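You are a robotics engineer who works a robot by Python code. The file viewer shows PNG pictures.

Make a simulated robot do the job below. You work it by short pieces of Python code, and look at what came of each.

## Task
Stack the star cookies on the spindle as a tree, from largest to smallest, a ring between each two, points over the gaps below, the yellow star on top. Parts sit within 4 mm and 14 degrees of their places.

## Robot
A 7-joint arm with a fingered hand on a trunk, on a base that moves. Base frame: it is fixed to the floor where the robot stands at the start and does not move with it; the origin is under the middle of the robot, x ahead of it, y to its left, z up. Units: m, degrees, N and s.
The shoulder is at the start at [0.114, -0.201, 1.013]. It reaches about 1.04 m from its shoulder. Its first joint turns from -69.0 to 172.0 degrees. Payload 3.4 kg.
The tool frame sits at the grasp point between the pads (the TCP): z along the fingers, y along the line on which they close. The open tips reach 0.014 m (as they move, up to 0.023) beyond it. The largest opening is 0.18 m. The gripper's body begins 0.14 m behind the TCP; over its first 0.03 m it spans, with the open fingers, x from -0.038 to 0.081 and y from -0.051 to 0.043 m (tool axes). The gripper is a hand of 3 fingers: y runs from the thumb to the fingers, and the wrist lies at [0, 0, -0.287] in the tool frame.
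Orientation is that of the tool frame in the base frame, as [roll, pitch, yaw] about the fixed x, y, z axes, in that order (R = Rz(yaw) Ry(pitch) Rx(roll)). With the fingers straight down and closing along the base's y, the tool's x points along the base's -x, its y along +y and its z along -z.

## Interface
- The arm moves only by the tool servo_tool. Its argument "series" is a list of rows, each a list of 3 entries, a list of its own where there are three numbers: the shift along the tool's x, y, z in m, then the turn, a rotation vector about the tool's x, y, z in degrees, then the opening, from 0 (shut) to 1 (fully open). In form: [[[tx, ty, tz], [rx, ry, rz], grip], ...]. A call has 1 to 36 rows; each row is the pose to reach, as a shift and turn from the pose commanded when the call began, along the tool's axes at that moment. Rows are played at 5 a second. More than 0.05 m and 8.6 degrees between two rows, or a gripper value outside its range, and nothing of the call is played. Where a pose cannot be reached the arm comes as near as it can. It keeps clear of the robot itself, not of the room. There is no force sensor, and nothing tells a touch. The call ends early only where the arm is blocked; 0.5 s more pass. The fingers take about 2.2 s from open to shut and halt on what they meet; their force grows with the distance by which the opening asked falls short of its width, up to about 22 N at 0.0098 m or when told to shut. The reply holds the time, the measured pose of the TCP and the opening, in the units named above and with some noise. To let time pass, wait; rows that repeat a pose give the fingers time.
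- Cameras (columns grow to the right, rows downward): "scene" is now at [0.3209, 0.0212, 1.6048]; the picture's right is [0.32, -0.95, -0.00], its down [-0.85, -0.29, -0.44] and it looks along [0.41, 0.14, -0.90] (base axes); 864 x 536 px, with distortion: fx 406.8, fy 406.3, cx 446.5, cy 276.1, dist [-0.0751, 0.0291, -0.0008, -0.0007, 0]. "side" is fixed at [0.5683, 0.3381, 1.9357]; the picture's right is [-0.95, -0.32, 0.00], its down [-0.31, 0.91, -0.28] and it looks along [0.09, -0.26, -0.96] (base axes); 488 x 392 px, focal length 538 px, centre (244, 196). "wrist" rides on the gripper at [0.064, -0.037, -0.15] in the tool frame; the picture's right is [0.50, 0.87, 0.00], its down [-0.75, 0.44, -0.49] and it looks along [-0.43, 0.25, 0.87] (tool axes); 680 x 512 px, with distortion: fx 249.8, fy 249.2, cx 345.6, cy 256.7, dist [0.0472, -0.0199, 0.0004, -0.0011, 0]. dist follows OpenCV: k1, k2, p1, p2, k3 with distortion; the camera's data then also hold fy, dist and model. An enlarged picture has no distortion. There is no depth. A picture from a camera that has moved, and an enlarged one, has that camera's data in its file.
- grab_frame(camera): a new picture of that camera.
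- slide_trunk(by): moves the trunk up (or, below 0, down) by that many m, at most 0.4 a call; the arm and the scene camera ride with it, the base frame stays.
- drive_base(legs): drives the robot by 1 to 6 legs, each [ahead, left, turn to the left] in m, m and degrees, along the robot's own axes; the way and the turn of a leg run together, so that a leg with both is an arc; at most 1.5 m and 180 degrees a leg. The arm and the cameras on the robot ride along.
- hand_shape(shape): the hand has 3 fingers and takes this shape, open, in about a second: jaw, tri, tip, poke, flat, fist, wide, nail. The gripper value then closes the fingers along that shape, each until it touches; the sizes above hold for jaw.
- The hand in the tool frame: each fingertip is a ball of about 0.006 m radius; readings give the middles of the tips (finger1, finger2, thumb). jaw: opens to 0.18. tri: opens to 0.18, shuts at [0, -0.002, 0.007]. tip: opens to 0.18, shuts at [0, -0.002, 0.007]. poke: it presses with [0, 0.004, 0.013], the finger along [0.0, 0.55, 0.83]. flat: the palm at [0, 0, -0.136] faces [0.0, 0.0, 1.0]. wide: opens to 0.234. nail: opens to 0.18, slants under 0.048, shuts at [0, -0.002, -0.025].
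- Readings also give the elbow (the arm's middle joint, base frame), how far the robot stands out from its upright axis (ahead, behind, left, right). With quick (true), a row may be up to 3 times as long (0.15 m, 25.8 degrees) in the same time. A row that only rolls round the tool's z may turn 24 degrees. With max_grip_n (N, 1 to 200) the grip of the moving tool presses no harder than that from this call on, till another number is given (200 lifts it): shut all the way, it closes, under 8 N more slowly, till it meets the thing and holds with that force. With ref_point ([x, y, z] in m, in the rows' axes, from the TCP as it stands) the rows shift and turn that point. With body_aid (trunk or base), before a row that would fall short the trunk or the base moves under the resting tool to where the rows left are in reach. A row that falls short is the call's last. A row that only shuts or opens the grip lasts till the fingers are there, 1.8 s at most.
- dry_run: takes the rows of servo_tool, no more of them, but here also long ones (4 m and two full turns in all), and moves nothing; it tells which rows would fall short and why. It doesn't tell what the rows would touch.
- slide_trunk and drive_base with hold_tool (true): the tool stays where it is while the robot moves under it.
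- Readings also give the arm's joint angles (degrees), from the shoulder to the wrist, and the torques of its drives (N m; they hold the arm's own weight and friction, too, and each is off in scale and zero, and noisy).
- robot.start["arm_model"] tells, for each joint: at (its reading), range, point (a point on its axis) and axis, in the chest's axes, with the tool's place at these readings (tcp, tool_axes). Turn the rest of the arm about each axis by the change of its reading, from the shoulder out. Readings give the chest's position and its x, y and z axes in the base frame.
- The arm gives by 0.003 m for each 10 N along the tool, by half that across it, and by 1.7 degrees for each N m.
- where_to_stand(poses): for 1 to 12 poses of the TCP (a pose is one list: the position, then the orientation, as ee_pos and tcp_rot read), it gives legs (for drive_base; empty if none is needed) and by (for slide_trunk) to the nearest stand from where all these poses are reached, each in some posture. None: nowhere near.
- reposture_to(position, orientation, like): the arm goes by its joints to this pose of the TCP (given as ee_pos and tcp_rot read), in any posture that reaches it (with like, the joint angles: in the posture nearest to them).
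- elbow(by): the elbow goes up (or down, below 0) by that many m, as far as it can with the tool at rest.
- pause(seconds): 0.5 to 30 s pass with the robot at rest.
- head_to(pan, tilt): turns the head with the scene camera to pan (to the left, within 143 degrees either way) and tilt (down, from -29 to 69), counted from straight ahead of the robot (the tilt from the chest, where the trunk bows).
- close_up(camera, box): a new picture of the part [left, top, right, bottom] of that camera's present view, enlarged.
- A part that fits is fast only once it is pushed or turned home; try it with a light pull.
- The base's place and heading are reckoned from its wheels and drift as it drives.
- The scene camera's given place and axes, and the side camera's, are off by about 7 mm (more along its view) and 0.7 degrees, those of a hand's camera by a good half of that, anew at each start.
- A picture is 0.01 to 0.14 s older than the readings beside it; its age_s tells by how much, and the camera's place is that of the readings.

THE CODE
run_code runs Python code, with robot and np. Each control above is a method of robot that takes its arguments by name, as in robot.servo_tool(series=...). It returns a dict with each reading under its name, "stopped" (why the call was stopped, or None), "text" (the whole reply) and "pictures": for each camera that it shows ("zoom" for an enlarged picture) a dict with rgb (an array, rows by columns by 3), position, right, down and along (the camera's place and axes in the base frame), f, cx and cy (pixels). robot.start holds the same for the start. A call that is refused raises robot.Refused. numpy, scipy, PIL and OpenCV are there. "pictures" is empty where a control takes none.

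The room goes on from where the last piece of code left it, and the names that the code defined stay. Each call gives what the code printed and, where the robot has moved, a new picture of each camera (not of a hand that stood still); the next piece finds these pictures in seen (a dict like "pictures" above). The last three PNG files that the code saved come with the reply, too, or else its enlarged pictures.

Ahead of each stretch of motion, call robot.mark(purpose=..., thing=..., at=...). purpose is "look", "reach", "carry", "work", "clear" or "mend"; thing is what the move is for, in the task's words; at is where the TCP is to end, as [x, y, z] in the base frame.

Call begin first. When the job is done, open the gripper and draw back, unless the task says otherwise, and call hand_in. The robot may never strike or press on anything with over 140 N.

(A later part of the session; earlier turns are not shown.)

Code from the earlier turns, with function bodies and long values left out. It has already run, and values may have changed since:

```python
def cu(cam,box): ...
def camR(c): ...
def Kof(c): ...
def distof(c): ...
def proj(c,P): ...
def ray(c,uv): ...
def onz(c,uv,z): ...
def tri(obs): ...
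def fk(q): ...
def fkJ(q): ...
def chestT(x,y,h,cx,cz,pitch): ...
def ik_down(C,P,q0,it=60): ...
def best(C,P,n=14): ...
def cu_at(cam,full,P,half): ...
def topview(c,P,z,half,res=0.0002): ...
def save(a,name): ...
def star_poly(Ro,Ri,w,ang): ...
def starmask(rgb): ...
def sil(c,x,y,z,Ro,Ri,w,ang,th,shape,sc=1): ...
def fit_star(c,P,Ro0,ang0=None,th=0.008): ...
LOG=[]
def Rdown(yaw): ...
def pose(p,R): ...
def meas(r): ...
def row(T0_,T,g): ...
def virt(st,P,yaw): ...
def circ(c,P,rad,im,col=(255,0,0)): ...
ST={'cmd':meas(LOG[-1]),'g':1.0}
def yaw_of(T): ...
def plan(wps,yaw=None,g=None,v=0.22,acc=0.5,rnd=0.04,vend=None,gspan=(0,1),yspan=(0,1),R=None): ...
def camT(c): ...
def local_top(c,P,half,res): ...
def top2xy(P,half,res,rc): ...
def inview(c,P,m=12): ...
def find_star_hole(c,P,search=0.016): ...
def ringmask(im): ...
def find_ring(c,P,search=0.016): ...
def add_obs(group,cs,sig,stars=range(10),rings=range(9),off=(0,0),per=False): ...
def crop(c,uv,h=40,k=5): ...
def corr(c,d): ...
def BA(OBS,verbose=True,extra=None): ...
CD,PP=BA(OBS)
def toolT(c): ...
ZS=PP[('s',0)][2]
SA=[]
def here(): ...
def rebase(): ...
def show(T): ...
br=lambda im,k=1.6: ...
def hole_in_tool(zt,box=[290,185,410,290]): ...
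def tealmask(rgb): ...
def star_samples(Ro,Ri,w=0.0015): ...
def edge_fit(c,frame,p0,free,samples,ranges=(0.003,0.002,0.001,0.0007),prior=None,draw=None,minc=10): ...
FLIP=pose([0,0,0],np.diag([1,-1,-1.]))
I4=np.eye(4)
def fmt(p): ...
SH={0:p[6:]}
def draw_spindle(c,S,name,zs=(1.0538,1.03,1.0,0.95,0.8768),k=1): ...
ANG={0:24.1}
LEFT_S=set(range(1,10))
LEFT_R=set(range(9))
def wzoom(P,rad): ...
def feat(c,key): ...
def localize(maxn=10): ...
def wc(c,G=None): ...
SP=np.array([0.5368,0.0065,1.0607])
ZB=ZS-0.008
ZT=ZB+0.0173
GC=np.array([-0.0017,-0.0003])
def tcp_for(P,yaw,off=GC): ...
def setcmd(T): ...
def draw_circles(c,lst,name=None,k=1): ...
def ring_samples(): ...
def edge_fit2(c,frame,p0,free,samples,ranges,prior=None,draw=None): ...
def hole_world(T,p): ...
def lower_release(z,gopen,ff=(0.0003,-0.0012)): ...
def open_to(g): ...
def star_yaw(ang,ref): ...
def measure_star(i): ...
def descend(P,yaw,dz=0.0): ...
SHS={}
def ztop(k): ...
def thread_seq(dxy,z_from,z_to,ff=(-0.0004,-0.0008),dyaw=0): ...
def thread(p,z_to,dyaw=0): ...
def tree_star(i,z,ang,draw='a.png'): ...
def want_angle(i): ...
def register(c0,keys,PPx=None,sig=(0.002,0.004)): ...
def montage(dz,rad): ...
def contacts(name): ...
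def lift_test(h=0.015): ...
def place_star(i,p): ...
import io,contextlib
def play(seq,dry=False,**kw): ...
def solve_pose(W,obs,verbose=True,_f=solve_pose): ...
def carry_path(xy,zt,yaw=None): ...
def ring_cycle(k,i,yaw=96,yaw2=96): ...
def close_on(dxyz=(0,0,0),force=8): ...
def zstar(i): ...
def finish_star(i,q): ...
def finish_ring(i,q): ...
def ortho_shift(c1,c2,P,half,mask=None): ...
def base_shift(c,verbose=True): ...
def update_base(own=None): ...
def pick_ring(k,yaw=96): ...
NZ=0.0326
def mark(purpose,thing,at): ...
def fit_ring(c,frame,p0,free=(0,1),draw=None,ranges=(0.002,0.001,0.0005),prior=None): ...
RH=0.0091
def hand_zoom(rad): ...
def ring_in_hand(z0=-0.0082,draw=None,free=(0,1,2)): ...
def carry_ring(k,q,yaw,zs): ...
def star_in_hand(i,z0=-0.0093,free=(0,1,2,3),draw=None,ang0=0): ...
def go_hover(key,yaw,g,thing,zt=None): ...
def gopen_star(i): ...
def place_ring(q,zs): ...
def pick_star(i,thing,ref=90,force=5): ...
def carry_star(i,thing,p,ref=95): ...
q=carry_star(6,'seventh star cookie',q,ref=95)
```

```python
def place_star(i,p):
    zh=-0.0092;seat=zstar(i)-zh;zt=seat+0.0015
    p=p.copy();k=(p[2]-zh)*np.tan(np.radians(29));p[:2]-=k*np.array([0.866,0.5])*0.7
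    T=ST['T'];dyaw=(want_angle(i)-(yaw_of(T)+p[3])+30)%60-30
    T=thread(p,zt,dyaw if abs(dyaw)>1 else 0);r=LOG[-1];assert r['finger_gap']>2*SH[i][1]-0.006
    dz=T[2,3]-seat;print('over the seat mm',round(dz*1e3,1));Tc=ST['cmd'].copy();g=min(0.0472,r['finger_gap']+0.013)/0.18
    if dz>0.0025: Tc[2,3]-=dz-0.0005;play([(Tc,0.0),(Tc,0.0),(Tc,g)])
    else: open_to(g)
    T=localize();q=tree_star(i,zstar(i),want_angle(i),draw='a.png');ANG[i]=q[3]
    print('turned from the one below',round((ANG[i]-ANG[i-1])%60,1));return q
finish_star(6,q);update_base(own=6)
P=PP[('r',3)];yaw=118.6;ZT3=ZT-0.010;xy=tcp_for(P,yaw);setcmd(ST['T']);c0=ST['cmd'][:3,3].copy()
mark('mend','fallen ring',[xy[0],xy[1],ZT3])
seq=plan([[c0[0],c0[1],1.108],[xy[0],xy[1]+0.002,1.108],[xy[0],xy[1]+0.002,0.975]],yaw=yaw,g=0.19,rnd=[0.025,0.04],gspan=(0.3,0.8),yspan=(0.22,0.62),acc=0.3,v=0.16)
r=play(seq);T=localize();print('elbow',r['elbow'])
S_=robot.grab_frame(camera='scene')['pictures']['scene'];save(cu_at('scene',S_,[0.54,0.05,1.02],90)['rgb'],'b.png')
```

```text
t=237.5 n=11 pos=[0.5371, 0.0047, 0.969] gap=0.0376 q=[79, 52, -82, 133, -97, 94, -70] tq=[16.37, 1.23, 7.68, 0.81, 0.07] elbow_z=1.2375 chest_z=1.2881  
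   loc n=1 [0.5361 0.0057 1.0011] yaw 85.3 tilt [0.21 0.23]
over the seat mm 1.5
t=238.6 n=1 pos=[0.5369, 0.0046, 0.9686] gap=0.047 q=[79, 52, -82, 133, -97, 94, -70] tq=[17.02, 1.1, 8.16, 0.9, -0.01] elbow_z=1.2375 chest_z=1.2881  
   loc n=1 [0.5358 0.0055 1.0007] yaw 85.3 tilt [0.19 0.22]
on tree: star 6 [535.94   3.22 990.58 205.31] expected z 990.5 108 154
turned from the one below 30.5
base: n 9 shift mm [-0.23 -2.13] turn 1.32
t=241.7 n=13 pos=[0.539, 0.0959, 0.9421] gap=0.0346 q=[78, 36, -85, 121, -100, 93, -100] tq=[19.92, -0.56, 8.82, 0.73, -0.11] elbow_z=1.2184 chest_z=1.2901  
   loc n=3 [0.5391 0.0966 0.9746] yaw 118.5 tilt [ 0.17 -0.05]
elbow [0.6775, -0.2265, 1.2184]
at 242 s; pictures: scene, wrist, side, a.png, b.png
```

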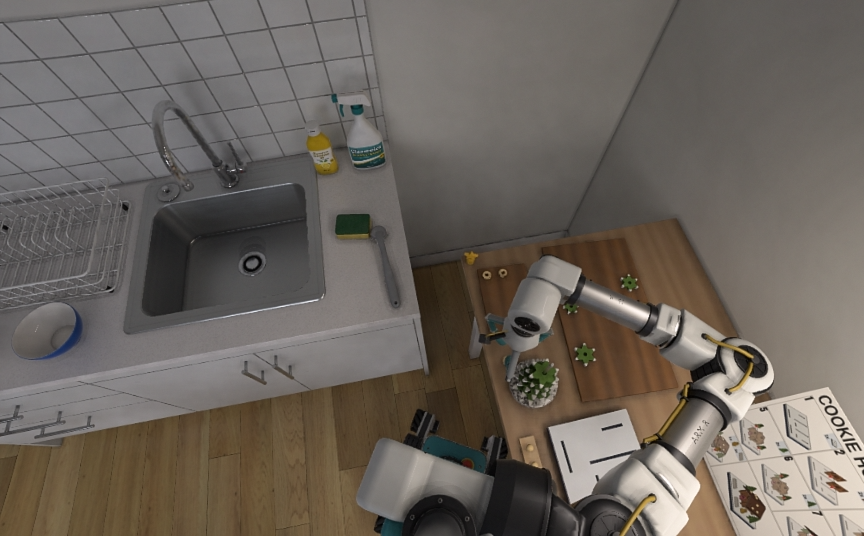

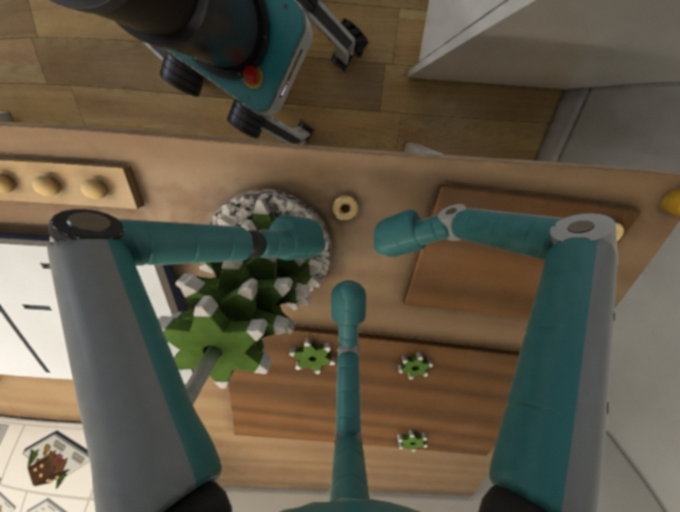

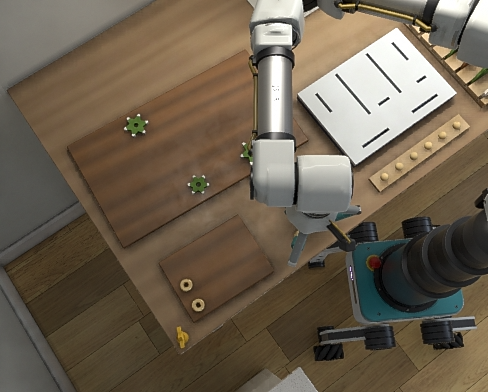

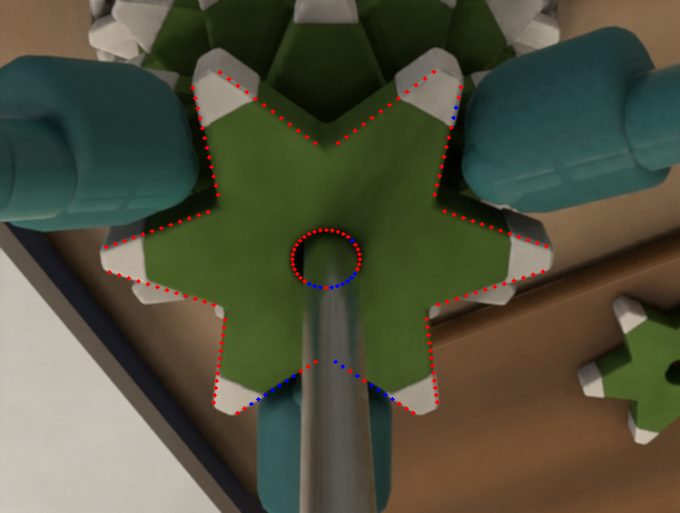

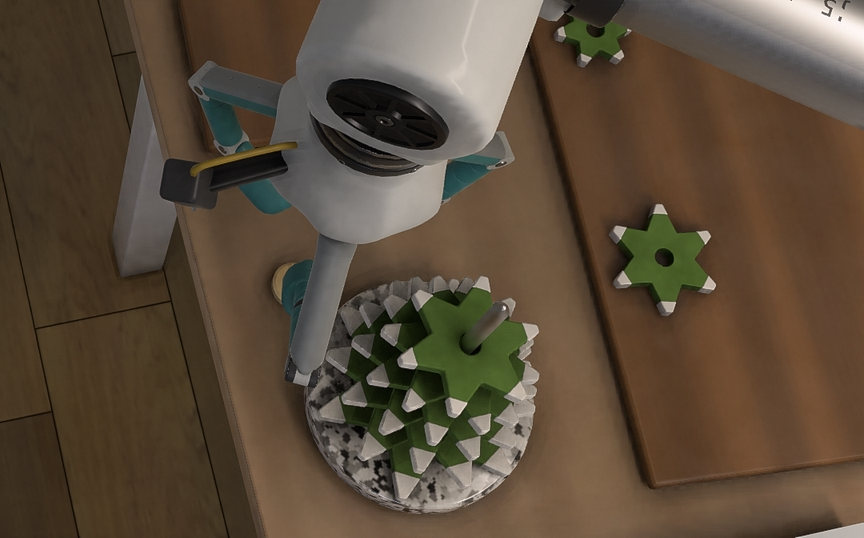

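```python
p,n,m=fit_ring(wc(wzoom(P,0.02)),I4,[P[0],P[1],ZB-0.01+RH,0,0,0],(0,1));print('ring',fmt(p)[:3],n,m)
setcmd(ST['T']);xy=tcp_for(p,yaw)
r=play(plan([[*xy,0.945],[*xy,ZT3+0.001]],v=0.09,acc=0.12,rnd=0.01));T=localize()
q,n=ring_in_hand(z0=ZB-0.01+RH-T[2,3],draw='a.png')
S_=robot.grab_frame(camera='scene')['pictures']['scene'];save(cu_at('scene',S_,[0.54,0.05,1.0],80)['rgb'],'b.png')
```

```text
ring [538.79  91.65 865.52] 110 113
t=244.0 n=10 pos=[0.5382, 0.091, 0.8428] gap=0.0346 q=[71, 37, -92, 117, -111, 85, -102] tq=[19.01, 0.69, 8.44, 0.81, -0.1] elbow_z=1.177 chest_z=1.2898  
   loc n=2 [0.5369 0.0916 0.8758] yaw 118.7 tilt [0.15 0.01]
ring in hand [ -1.87  -1.72 -11.66   0.     0.     0.  ] 115 115
at 244 s; pictures: scene, wrist, side, a.png, b.png
```

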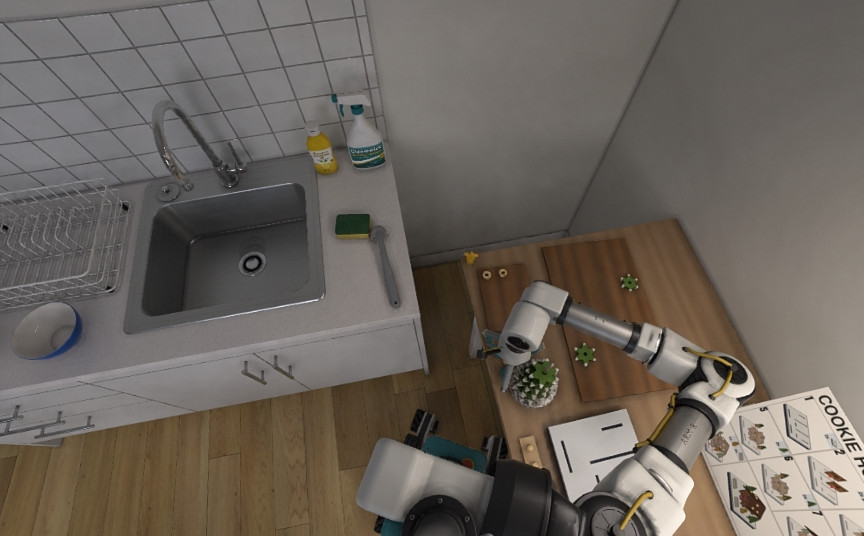

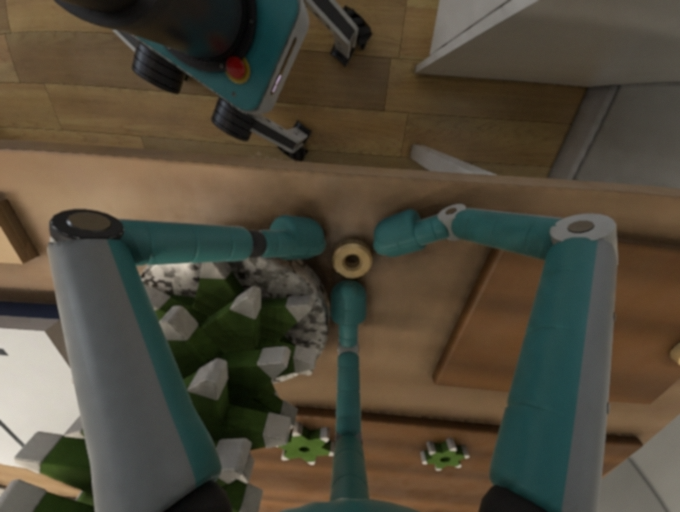

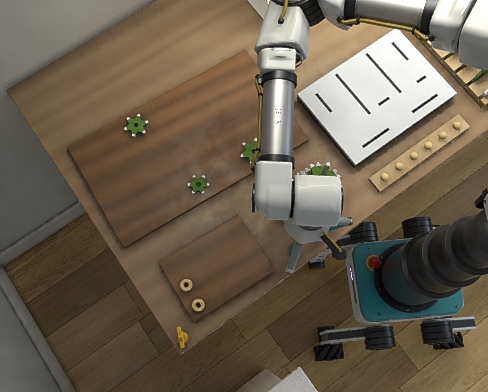

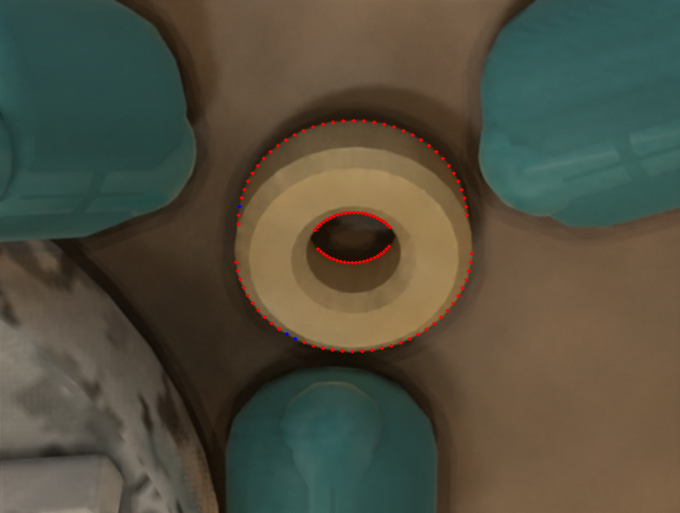

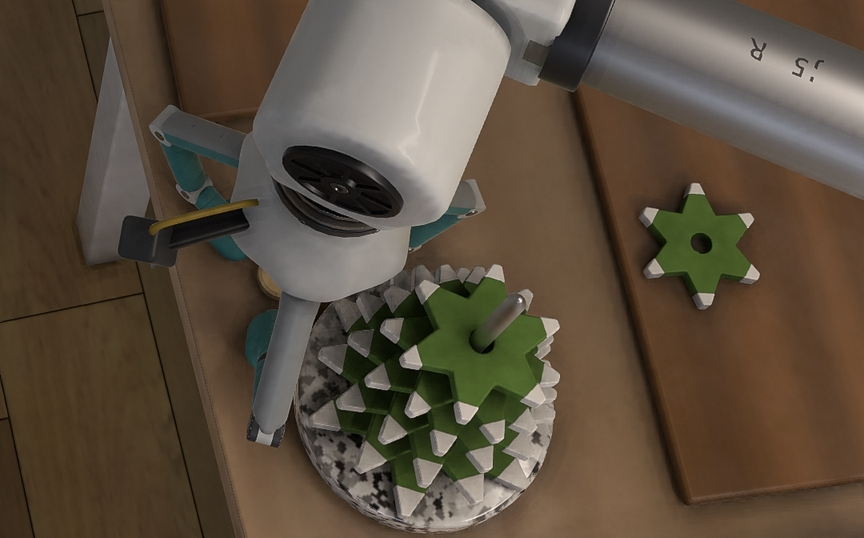

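```python
GC=np.array([-0.0019,0.0001])
dxy=(T[:3,:3]@FLIP[:3,:3]@np.r_[q[:2]-GC,0])[:2];print(dxy)
Tc=ST['cmd'].copy();Tc[:3,3]+=np.r_[dxy,-0.0018];Td=Tc.copy();Td[2,3]-=0.0015
r=play([(Tc,0.19),(Td,0.19),(Td,0.0),(Td,0.0)],max_grip_n=5);print(r['fingertips'])
q,n=ring_in_hand(free=(0,1,2,4,5),draw='b.png');assert 0.018<r['finger_gap']<0.025 and n>50 and q[2]>-0.0097
mark('carry','ring',[SP[0],SP[1],zstar(6)+0.02])
r=lift_test();print(r['fingertips']);q,n=ring_in_hand(free=(0,1,2,4,5),draw='b.png');assert 0.018<r['finger_gap']<0.025 and n>50 and q[2]>-0.0097
T=localize();setcmd(T);c0=T[:3,3];xy=tcp_for(SP,yaw,q[:2])
r=play(plan([[c0[0],c0[1]+0.003,1.104],[*xy,1.091]],rnd=0.035,v=0.16,acc=0.15));print(r['fingertips']);T=localize();assert r['finger_gap']>0.018
q,n=ring_in_hand(free=(0,1,2,4,5),draw='a.png');print('to spindle mm',np.round((SP-hole_world(T,q))*1e3,1))
draw_spindle(wc(hand_zoom(0.035)),SP,'b.png',zs=(1.0547,1.03,1.01,0.991))
```

```text
[0.0016 0.0009]
t=245.7 n=4 pos=[0.5367, 0.0926, 0.8415] gap=0.0214 q=[71, 37, -92, 117, -111, 85, -102] tq=[18.91, 0.31, 7.98, 0.27, -0.07] elbow_z=1.1719 chest_z=1.2898  
[[0.013, 0.0083, -0.0245], [-0.0138, 0.0084, -0.0253], [-0.0004, -0.0162, -0.0251]]
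ring in hand [-2.36 -0.06 -9.14  0.    0.22  0.4 ] 82 82
t=247.4 n=6 pos=[0.539, 0.0917, 0.8548] gap=0.0219 q=[72, 37, -91, 118, -110, 86, -102] tq=[20.23, 0.64, 8.92, 0.96, 0.08] elbow_z=1.1797 chest_z=1.2898  
[[0.013, 0.0083, -0.0245], [-0.0138, 0.0084, -0.0253], [-0.0001, -0.0173, -0.0261]]
ring in hand [-2.3   0.17 -9.01  0.    0.15  0.05] 82 82
   loc n=2 [0.5383 0.093  0.8867] yaw 118.6 tilt [0.15 0.06]
t=250.8 n=15 pos=[0.5358, 0.0048, 1.0595] gap=0.0219 q=[87, 50, -75, 132, -84, 101, -102] tq=[17.48, 0.29, 8.16, 0.94, 0.1] elbow_z=1.2789 chest_z=1.291  
[[0.0126, 0.0079, -0.0244], [-0.0146, 0.007, -0.0246], [-0.0001, -0.0173, -0.0261]]
   loc n=5 [0.5349 0.0061 1.0917] yaw 118.5 tilt [0.18 0.05]
ring in hand [-2.41  0.29 -9.07  0.   -0.33  0.35] 80 81
to spindle mm [  0.7   0.6 -21.9]
at 251 s; pictures: scene, wrist, side, a.png, b.png
```

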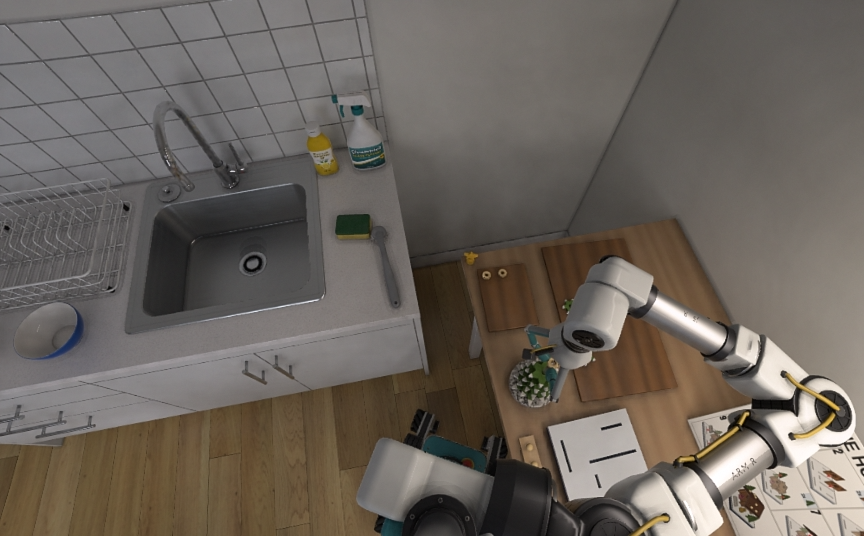

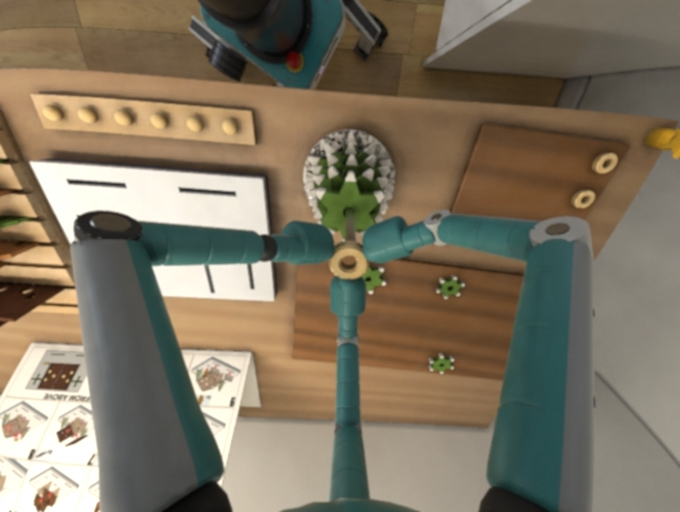

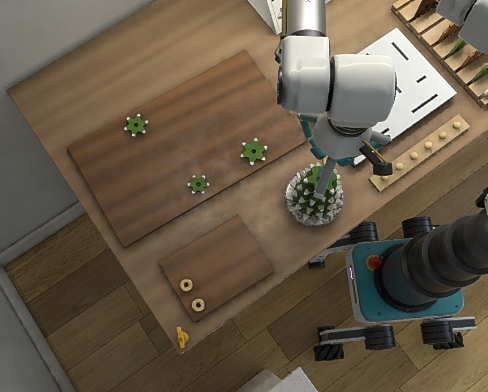

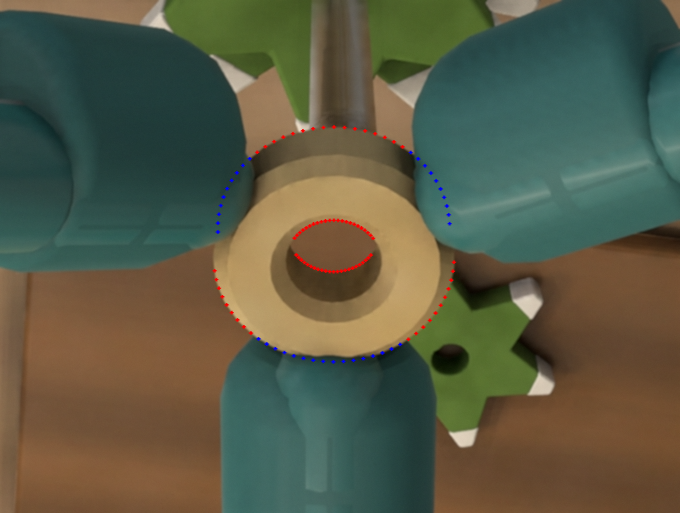

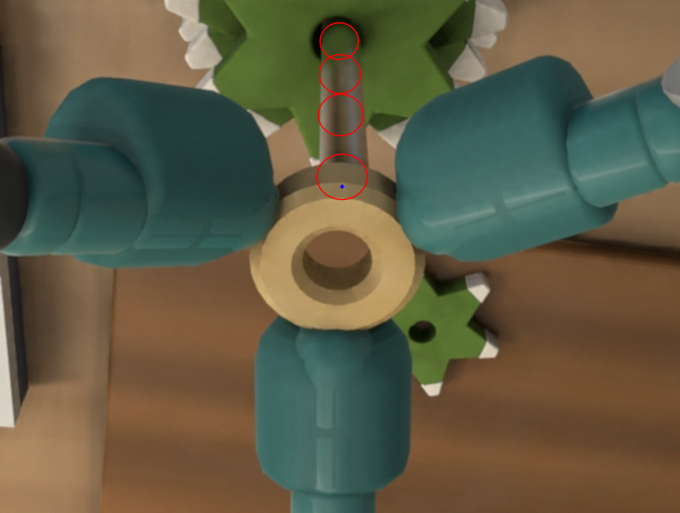

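```python
finish_ring(6,q);update_base(own=6)
q=pick_star(7,'eighth star cookie',ref=100)
q=carry_star(7,'eighth star cookie',q,ref=105)
```

```text
t=253.2 n=10 pos=[0.5359, 0.0064, 0.9777] gap=0.0213 q=[79, 52, -81, 133, -96, 95, -104] tq=[17.32, 0.59, 7.61, 0.78, -0.11] elbow_z=1.2402 chest_z=1.2897  
   loc n=3 [0.5355 0.0061 1.0101] yaw 118.5 tilt [ 0.2  -0.06]
tips over the star mm 2.3
t=254.6 n=1 pos=[0.5364, 0.0064, 0.978] gap=0.0347 q=[79, 52, -81, 133, -96, 95, -104] tq=[17.13, 1.2, 8.0, 0.68, 0.0] elbow_z=1.2402 chest_z=1.2897  
   loc n=3 [0.5359 0.0063 1.0106] yaw 118.5 tilt [ 0.14 -0.01]
ring on tree [ 536.68    4.33 1000.98] expected 1000.0 74 76
on tree: star 6 [534.91   4.09 993.26 204.56] expected z 990.5 66 101
star below turned -0.7
base: n 12 shift mm [-0.23 -2.09] turn 1.32
t=257.6 n=12 pos=[0.6854, -0.048, 0.88] gap=0.0471 q=[71, 62, -84, 111, -103, 83, -116] tq=[17.1, 3.41, 9.2, 0.79, -0.09] elbow_z=1.2247 chest_z=1.2889  
   loc n=2 [ 0.6845 -0.0476  0.9131] yaw 99.6 tilt [-0.19  0.01]
   tips [[0.0262, 0.0151, -0.0254], [-0.0252, 0.0152, -0.0255], [0.0004, -0.03, -0.025]]
star 7 [685.12 -48.49 874.42  39.57   0.     0.    30.98  16.15] 146 163
shape diff mm [-0.28 -0.01]
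t=258.8 n=5 pos=[0.6851, -0.047, 0.8524] gap=0.0473 q=[68, 61, -85, 110, -105, 80, -116] tq=[16.12, 3.76, 8.36, 0.6, -0.26] elbow_z=1.2118 chest_z=1.289  
   loc n=1 [ 0.6846 -0.0465  0.8846] yaw 99.6 tilt [-0.09  0.07]
star in hand [ -2.06  -0.16 -10.19  -0.06   0.     0.  ] 148 168
rest [ 0.3 -0.1] -1.4
t=260.0 n=3 pos=[0.6852, -0.0474, 0.8499] gap=0.0351 q=[68, 61, -85, 109, -105, 80, -116] tq=[16.06, 3.39, 8.19, 0.2, -0.19] elbow_z=1.2132 chest_z=1.2893  
   tips [[0.0195, 0.0114, -0.0252], [-0.0206, 0.0103, -0.0246], [-0.0007, -0.0233, -0.0255]]
star in hand [-1.69  0.62 -9.   -0.05 -0.11 -0.7 ] 95 113
t=261.5 n=6 pos=[0.6853, -0.0468, 0.8662] gap=0.0355 q=[70, 62, -84, 110, -104, 82, -116] tq=[17.94, 3.54, 9.69, 0.96, 0.1] elbow_z=1.2171 chest_z=1.2896  
   tips [[0.0195, 0.0114, -0.0252], [-0.0206, 0.0103, -0.0246], [-0.0007, -0.0233, -0.0255]]
star in hand [-1.89  0.43 -8.66  0.13  0.08 -0.65] 98 113
   loc n=0 [ 0.6865 -0.0446  0.8973] yaw 99.6 tilt [-0.04  0.  ]
place yaw 114.85554154998252
t=264.8 n=15 pos=[0.5352, 0.0028, 1.06] gap=0.0349 q=[88, 50, -76, 132, -83, 101, -98] tq=[16.86, -0.49, 8.14, 0.93, -0.07] elbow_z=1.2841 chest_z=1.287  
   tips [[0.0195, 0.0114, -0.0252], [-0.0206, 0.0103, -0.0246], [-0.0007, -0.0233, -0.0255]]
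   loc n=4 [0.535  0.0038 1.0926] yaw 114.6 tilt [ 0.01 -0.21]
star in hand [-2.57  0.06 -9.87 -0.19 -0.2   0.12] 101 112
to spindle mm [  0.5   3.  -22.1] angle 54.4 want 55.0
at 265 s; pictures: scene, wrist, side, b.png, a.png
```

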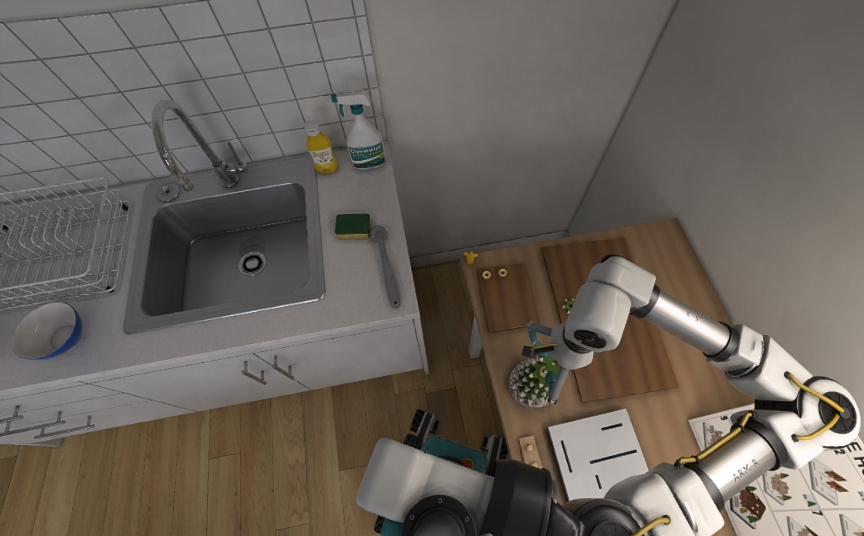

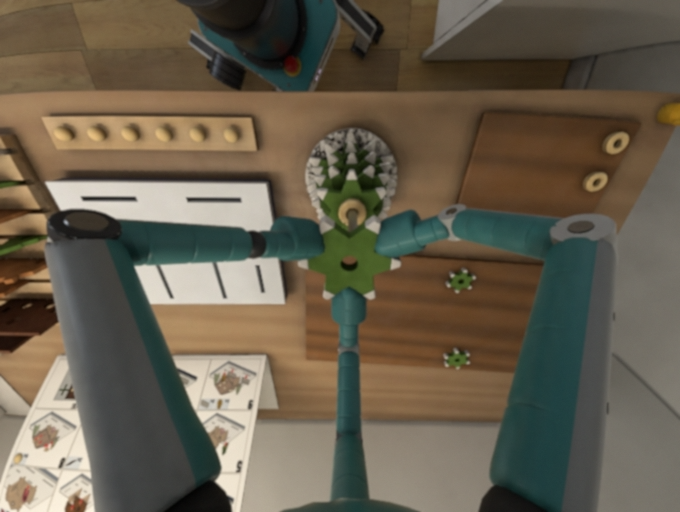

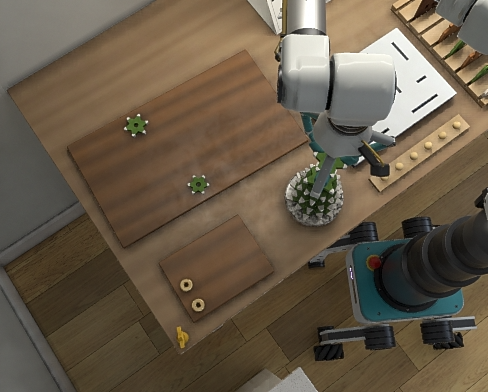

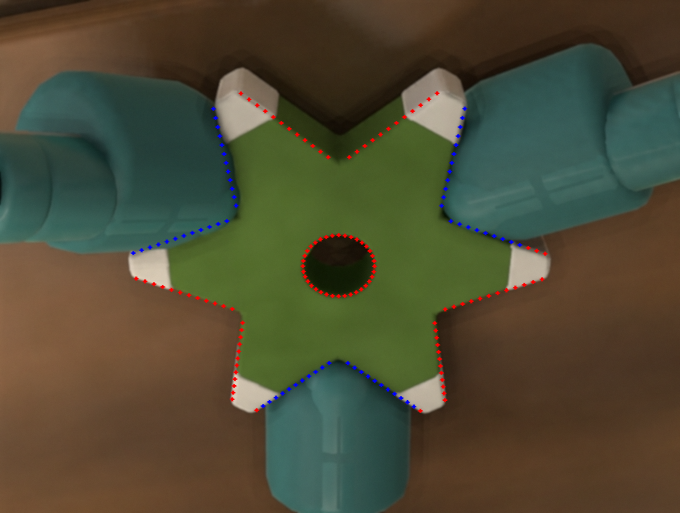

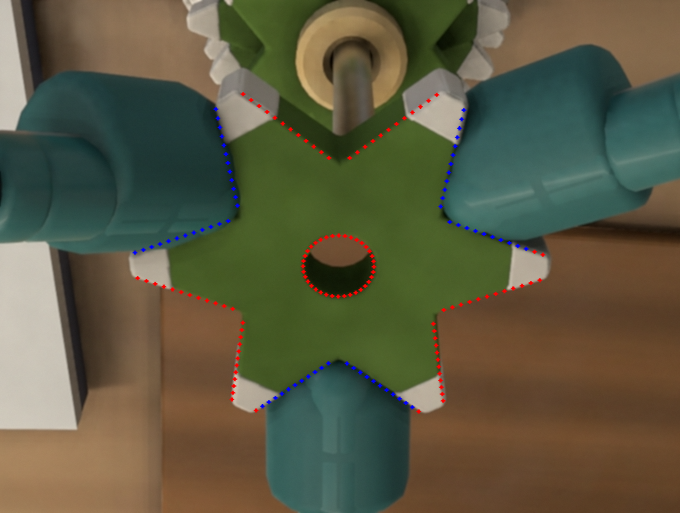

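```python
def pick_ring(k,yaw=96):
    P=PP[('r',k)];T=go_hover(('r',k),yaw,0.19,'ring')
    p,n,m=fit_ring(wc(wzoom(P,0.02)),I4,[P[0],P[1],ZB+RH,0,0,0],(0,1));print('ring on board',fmt(p)[:3],n,m,'map',np.round(P[:2]*1e3,1))
    assert n>60 and np.linalg.norm(p[:2]-P[:2])<0.003
    T=descend(p,yaw,0.0)
    q,n=ring_in_hand(z0=ZB+RH-T[2,3])
    dz=-(0.4*(T[2,3]-ZT)+0.6*(-q[2]-0.0090))-0.0006;dxy=(T[:3,:3]@FLIP[:3,:3]@np.r_[q[:2]-GC,0])[:2];print('rest',np.round(dxy*1e3,1),round(dz*1e3,1))
    assert abs(dz)<0.005 and np.linalg.norm(dxy)<0.004
    r=close_on(np.r_[dxy if np.linalg.norm(dxy)>0.0015 else [0,0],dz if dz<-0.0004 else 0],5);print('   tips',r['fingertips'])
    q,n=ring_in_hand(free=(0,1,2,4,5),draw='b.png');assert 0.018<r['finger_gap']<0.0255 and n>50 and q[2]>-0.0099
    mark('carry','ring',[SP[0],SP[1],1.03])
    r=lift_test();print('   tips',r['fingertips']);q,n=ring_in_hand(free=(0,1,2,4,5),draw='b.png');assert 0.018<r['finger_gap']<0.0255 and n>50 and q[2]>-0.0099
    return q
finish_star(7,q);update_base(own=7)
q=pick_ring(1,96);q=carry_ring(1,q,96,zstar(7))
draw_spindle(wc(hand_zoom(0.035)),SP,'b.png',zs=(1.0547,1.03,zstar(7)))
```

```text
t=267.2 n=10 pos=[0.5344, 0.0067, 0.987] gap=0.0346 q=[80, 51, -80, 133, -94, 96, -99] tq=[16.63, 0.76, 7.88, 0.76, -0.13] elbow_z=1.2439 chest_z=1.287  
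   loc n=3 [0.5348 0.0072 1.0191] yaw 114.7 tilt [0.14 0.12]
over the seat mm 1.6
t=268.4 n=1 pos=[0.5347, 0.0067, 0.9871] gap=0.0468 q=[80, 51, -80, 133, -94, 96, -99] tq=[17.05, 0.91, 8.05, 0.86, -0.02] elbow_z=1.2439 chest_z=1.287  
   loc n=3 [0.5353 0.0073 1.019 ] yaw 114.6 tilt [0.2  0.09]
on tree: star 7 [ 536.53    5.37 1008.92  234.27] expected z 1008.3 120 153
turned from the one below 29.7
base: n 11 shift mm [-0.21 -2.12] turn 1.33
t=271.7 n=14 pos=[0.7222, 0.2614, 0.8805] gap=0.034 q=[78, 16, -86, 68, -102, 85, -110] tq=[27.25, -1.54, 9.32, 0.78, -0.09] elbow_z=1.2059 chest_z=1.2907  
   loc n=2 [0.7245 0.2617 0.9136] yaw 95.8 tilt [0.11 0.12]
ring on board [722.39 259.81 875.52] 118 118 map [722.8 259.6]
t=273.0 n=5 pos=[0.7201, 0.26, 0.8522] gap=0.034 q=[76, 15, -87, 67, -103, 83, -110] tq=[26.3, -0.72, 8.84, 0.67, 0.05] elbow_z=1.1934 chest_z=1.2907  
   loc n=1 [0.7209 0.2613 0.8847] yaw 95.9 tilt [-0.02  0.21]
ring in hand [-2.4  -1.18 -9.95  0.    0.    0.  ] 117 117
rest [ 1.3 -0.4] -1.6
t=274.4 n=3 pos=[0.7198, 0.2612, 0.8523] gap=0.022 q=[75, 15, -87, 66, -104, 83, -110] tq=[25.95, -0.43, 7.94, 0.44, -0.06] elbow_z=1.192 chest_z=1.2911  
   tips [[0.0124, 0.0077, -0.0249], [-0.0142, 0.0083, -0.0264], [-0.0002, -0.0156, -0.0256]]
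ring in hand [-2.46  0.3  -8.33  0.    0.44  0.16] 82 82
t=276.3 n=6 pos=[0.7196, 0.2601, 0.8658] gap=0.0221 q=[76, 16, -87, 68, -103, 84, -109] tq=[28.01, -0.99, 9.29, 0.89, 0.05] elbow_z=1.1956 chest_z=1.2906  
   tips [[0.0139, 0.0068, -0.0259], [-0.0142, 0.0082, -0.0246], [-0.0007, -0.0168, -0.0257]]
ring in hand [-2.41  0.58 -8.53  0.   -0.65 -0.04] 82 82
   loc n=2 [0.7212 0.2622 0.8971] yaw 95.9 tilt [-0.04  0.06]
t=280.4 n=18 pos=[0.5357, 0.0033, 1.0577] gap=0.022 q=[86, 50, -75, 132, -84, 101, -80] tq=[16.8, -0.49, 7.92, 0.94, 0.08] elbow_z=1.2791 chest_z=1.2917  
   tips [[0.0136, 0.0063, -0.0254], [-0.0147, 0.0064, -0.0253], [-0.0007, -0.0168, -0.0257]]
   loc n=1 [0.5365 0.0053 1.0884] yaw 96.0 tilt [-0.06  0.2 ]
ring in hand [-2.41  0.52 -8.96  0.   -0.01  2.05] 79 79
to spindle mm [  0.4   1.7 -18.7]
at 280 s; pictures: scene, wrist, side, a.png, b.png
```

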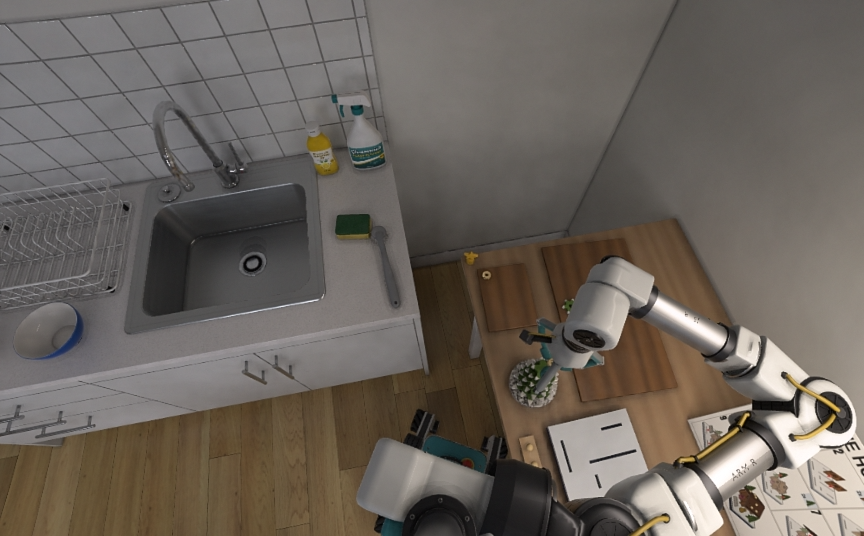

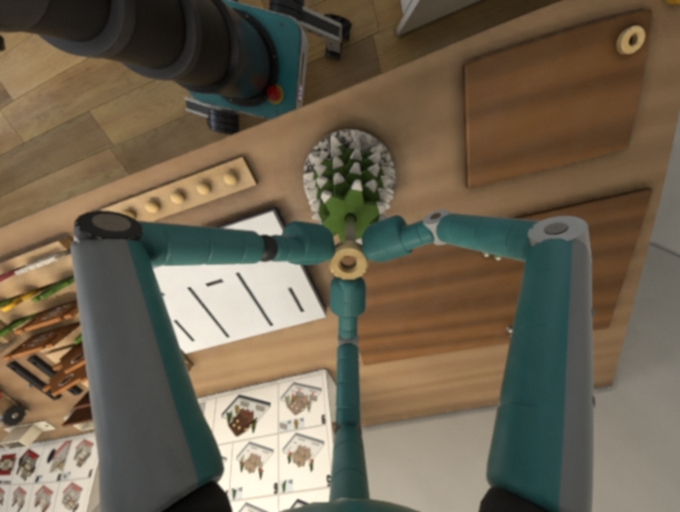

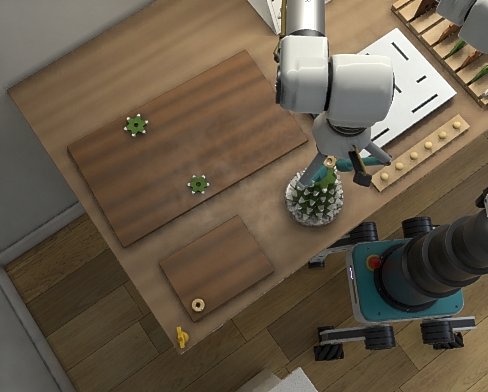

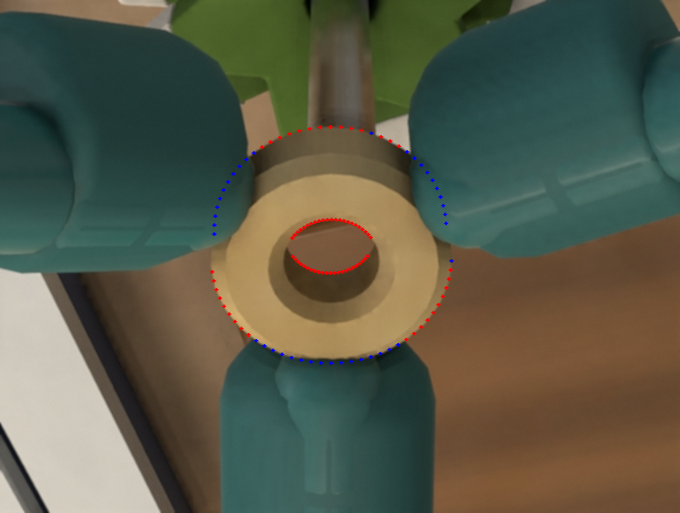

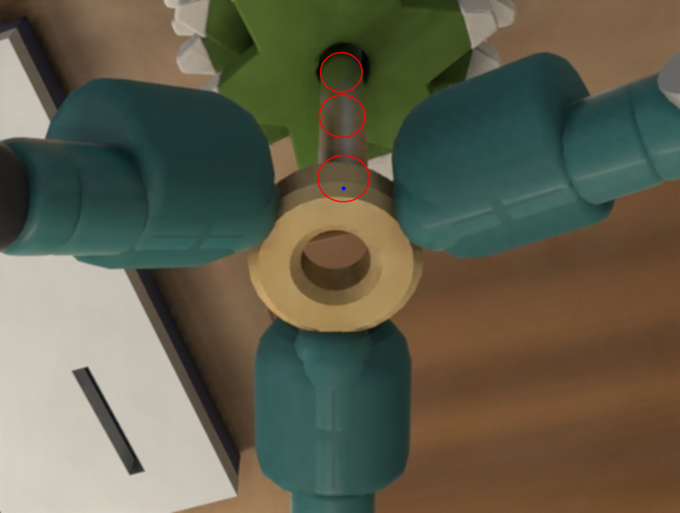

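```python
def localize(maxn=10,_f=localize):
    with contextlib.redirect_stdout(io.StringIO()) as s: T=_f(maxn)
    n=int(s.getvalue().split('n=')[1].split()[0])
    if n<=2:      # few parts left to sight on: blend in the arm's own reading
        e=np.array(LOG[-1]['ee_pos'])+[0.0002,0.001,NZ-0.0004];d=(e-T[:3,3])*([0.5,0.5,0.5] if n==0 else [0.15,0.15,0.5])
        M=pose(d,np.eye(3));ST['G']=M@ST['G'];T=ST['T']=M@T
    print(f'   loc n={n}',show(T));return T
T=localize()
finish_ring(7,q);update_base(own=7)
q=pick_star(8,'ninth star cookie',ref=95)
q=carry_star(8,'ninth star cookie',q,ref=95)
draw_spindle(wc(hand_zoom(0.04)),SP,'b.png',zs=(1.0547,1.035,zstar(7)+RH))
```

```text
loc n=1 [0.5364 0.0051 1.0891] yaw 96.0 tilt [-0.06  0.2 ]
t=282.5 n=9 pos=[0.5369, 0.0067, 0.9966] gap=0.0212 q=[80, 51, -79, 132, -93, 97, -81] tq=[16.69, 0.61, 7.83, 0.92, -0.42] elbow_z=1.2472 chest_z=1.2917  
   loc n=0 [0.5361 0.0076 1.0287] yaw 95.9 tilt [-0.17 -0.  ]
tips over the star mm 2.9
t=283.6 n=1 pos=[0.537, 0.0069, 0.9965] gap=0.0337 q=[80, 51, -79, 132, -93, 97, -81] tq=[17.21, 1.05, 8.11, 0.82, 0.0] elbow_z=1.2454 chest_z=1.2917  
   loc n=1 [0.5362 0.0083 1.0288] yaw 95.9 tilt [-0.11  0.02]
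ring on tree [ 535.93    4.92 1017.9 ] expected 1018.0 71 78
on tree: star 7 [ 536.19    5.09 1008.52  234.18] expected z 1008.5 67 101
star below turned -0.1
base: n 11 shift mm [-0.27 -2.1 ] turn 1.25
t=287.7 n=16 pos=[0.9422, -0.0247, 0.8816] gap=0.0438 q=[76, 41, -79, 53, -100, 84, -152] tq=[27.13, 2.28, 8.31, 0.87, 0.12] elbow_z=1.2153 chest_z=1.2931  
   loc n=1 [ 0.9421 -0.0246  0.9142] yaw 97.7 tilt [ 0.05 -0.05]
   tips [[0.0241, 0.0142, -0.0252], [-0.0238, 0.0141, -0.0253], [0.0001, -0.0285, -0.0263]]
star 8 [942.93 -24.45 874.42  37.98   0.     0.    26.95  14.33] 151 165
shape diff mm [-0.4   0.01]
t=289.1 n=5 pos=[0.9427, -0.0251, 0.8526] gap=0.0438 q=[74, 40, -79, 51, -100, 81, -152] tq=[26.29, 2.12, 7.98, 0.81, -0.09] elbow_z=1.2047 chest_z=1.2931  
   loc n=1 [ 0.9423 -0.0247  0.8849] yaw 97.9 tilt [-0.02 -0.03]
star in hand [ -0.12  -0.84 -10.67   0.26   0.     0.  ] 155 173
rest [0.7 1.9] -1.7
t=290.3 n=3 pos=[0.9424, -0.0206, 0.8509] gap=0.0305 q=[74, 39, -80, 50, -100, 81, -152] tq=[25.28, 2.63, 7.54, 0.67, -0.1] elbow_z=1.2042 chest_z=1.2931  
   tips [[0.018, 0.0098, -0.0261], [-0.018, 0.0109, -0.0243], [0.0004, -0.0209, -0.0261]]
star in hand [-1.52  0.51 -8.35  0.04  0.4  -1.14] 97 109
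t=292.0 n=6 pos=[0.9421, -0.021, 0.8662] gap=0.0305 q=[75, 40, -79, 52, -100, 82, -152] tq=[27.58, 2.5, 8.05, 0.83, 0.1] elbow_z=1.2087 chest_z=1.2931  
   tips [[0.018, 0.0098, -0.0261], [-0.0184, 0.0105, -0.0253], [0.0004, -0.0209, -0.0261]]
star in hand [-1.7   0.51 -8.57  0.05  0.87 -1.18] 91 109
   loc n=0 [ 0.9423 -0.0202  0.898 ] yaw 97.9 tilt [ 0.12 -0.09]
place yaw 84.71798330454425
t=296.3 n=20 pos=[0.5386, 0.0045, 1.0586] gap=0.0305 q=[86, 50, -74, 132, -84, 101, -69] tq=[16.94, -0.07, 8.11, 0.96, -0.09] elbow_z=1.2775 chest_z=1.2927  
   tips [[0.018, 0.0098, -0.0261], [-0.0184, 0.0105, -0.0253], [0.0004, -0.0209, -0.0261]]
   loc n=0 [0.5383 0.006  1.0901] yaw 84.5 tilt [-0.22 -0.03]
star in hand [-1.32  0.55 -7.93 -0.1   2.1  -2.33] 92 109
to spindle mm [ -1.   -0.3 -21.5] angle 24.4 want 24.8
at 296 s; pictures: scene, wrist, side, a.png, b.png
```

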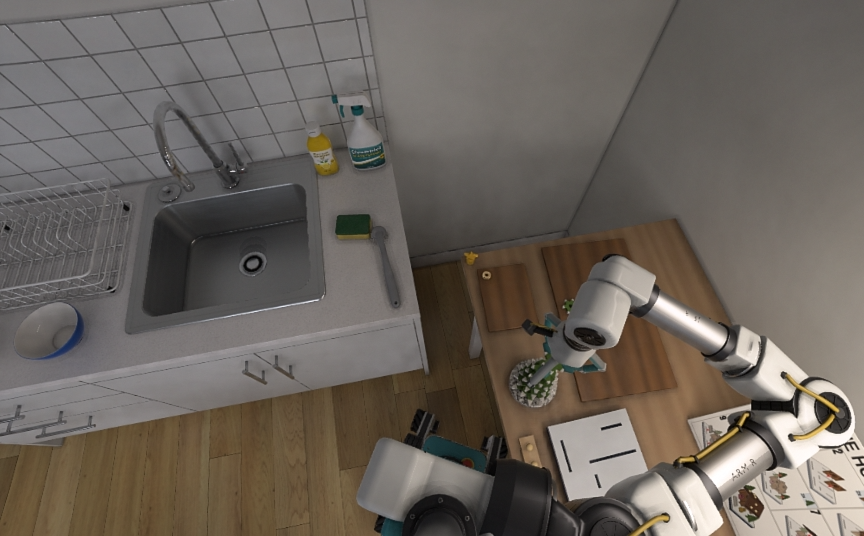

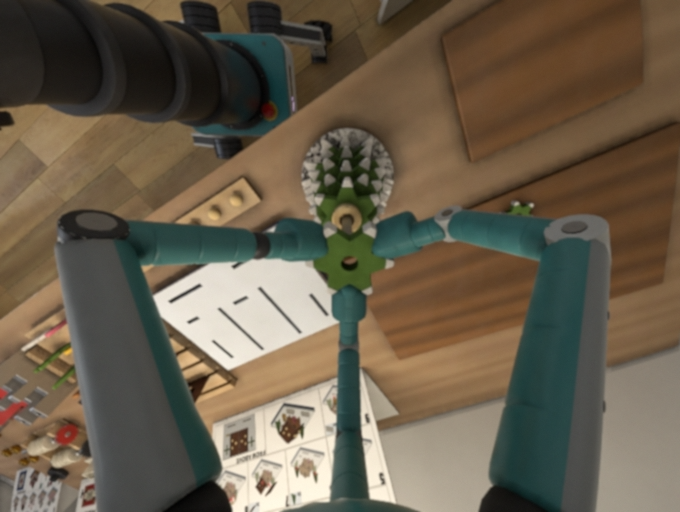

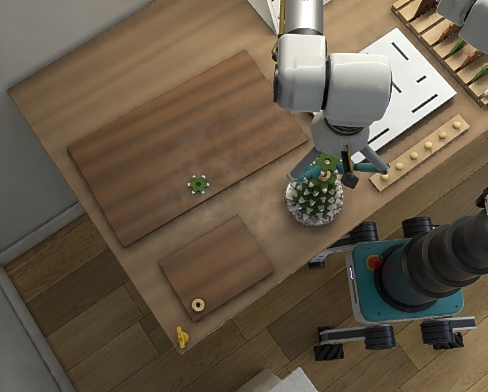

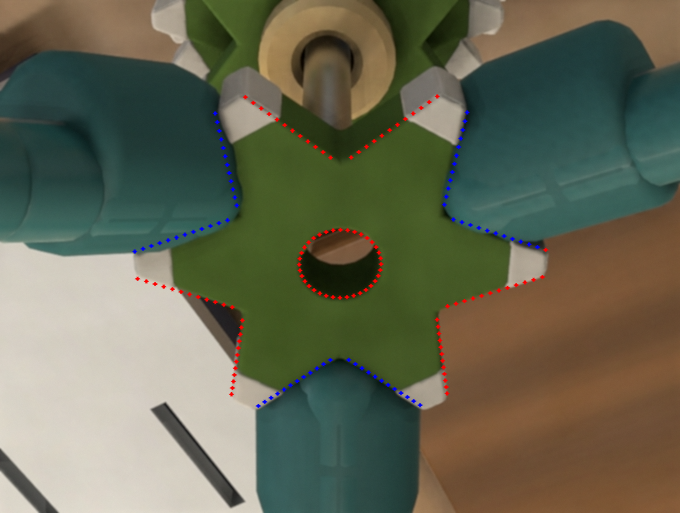

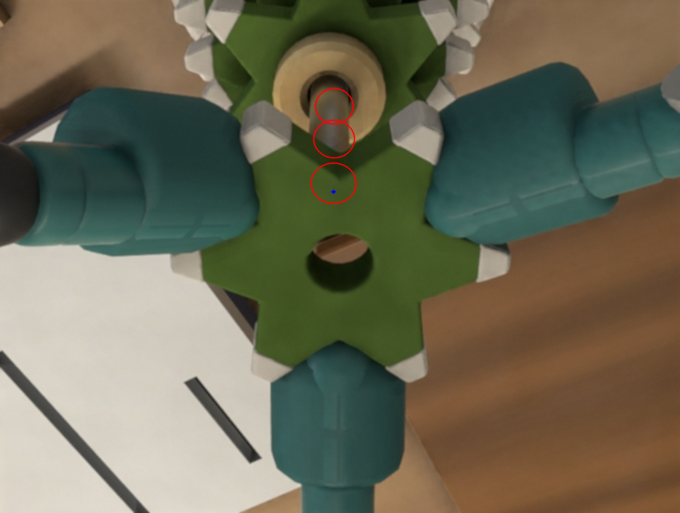

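```python
def fix_by_ring(z):
    P=np.r_[SP[:2],z];p,n,m=fit_ring(wc(wzoom(P,0.02)),I4,[*P,0,0,0],(0,1),ranges=(0.003,0.002,0.001,0.0005));d=SP[:2]-p[:2];print('ring seen off by mm',np.round(-d*1e3,1),n,m)
    assert n>25 and np.linalg.norm(d)<0.004
    M=pose(np.r_[d,0],np.eye(3));ST['G']=M@ST['G'];ST['T']=M@ST['T']
fix_by_ring(zstar(7)+RH);print('to spindle',(SP-hole_world(ST['T'],q))*1e3)
draw_spindle(wc(hand_zoom(0.04)),SP,'b.png',zs=(1.0547,1.035,zstar(7)+RH))
```

```text
ring seen off by mm [-1.7  1.1] 76 79
to spindle [ -2.7104   0.741  -21.4655]
at 296 s; pictures: b.png
```

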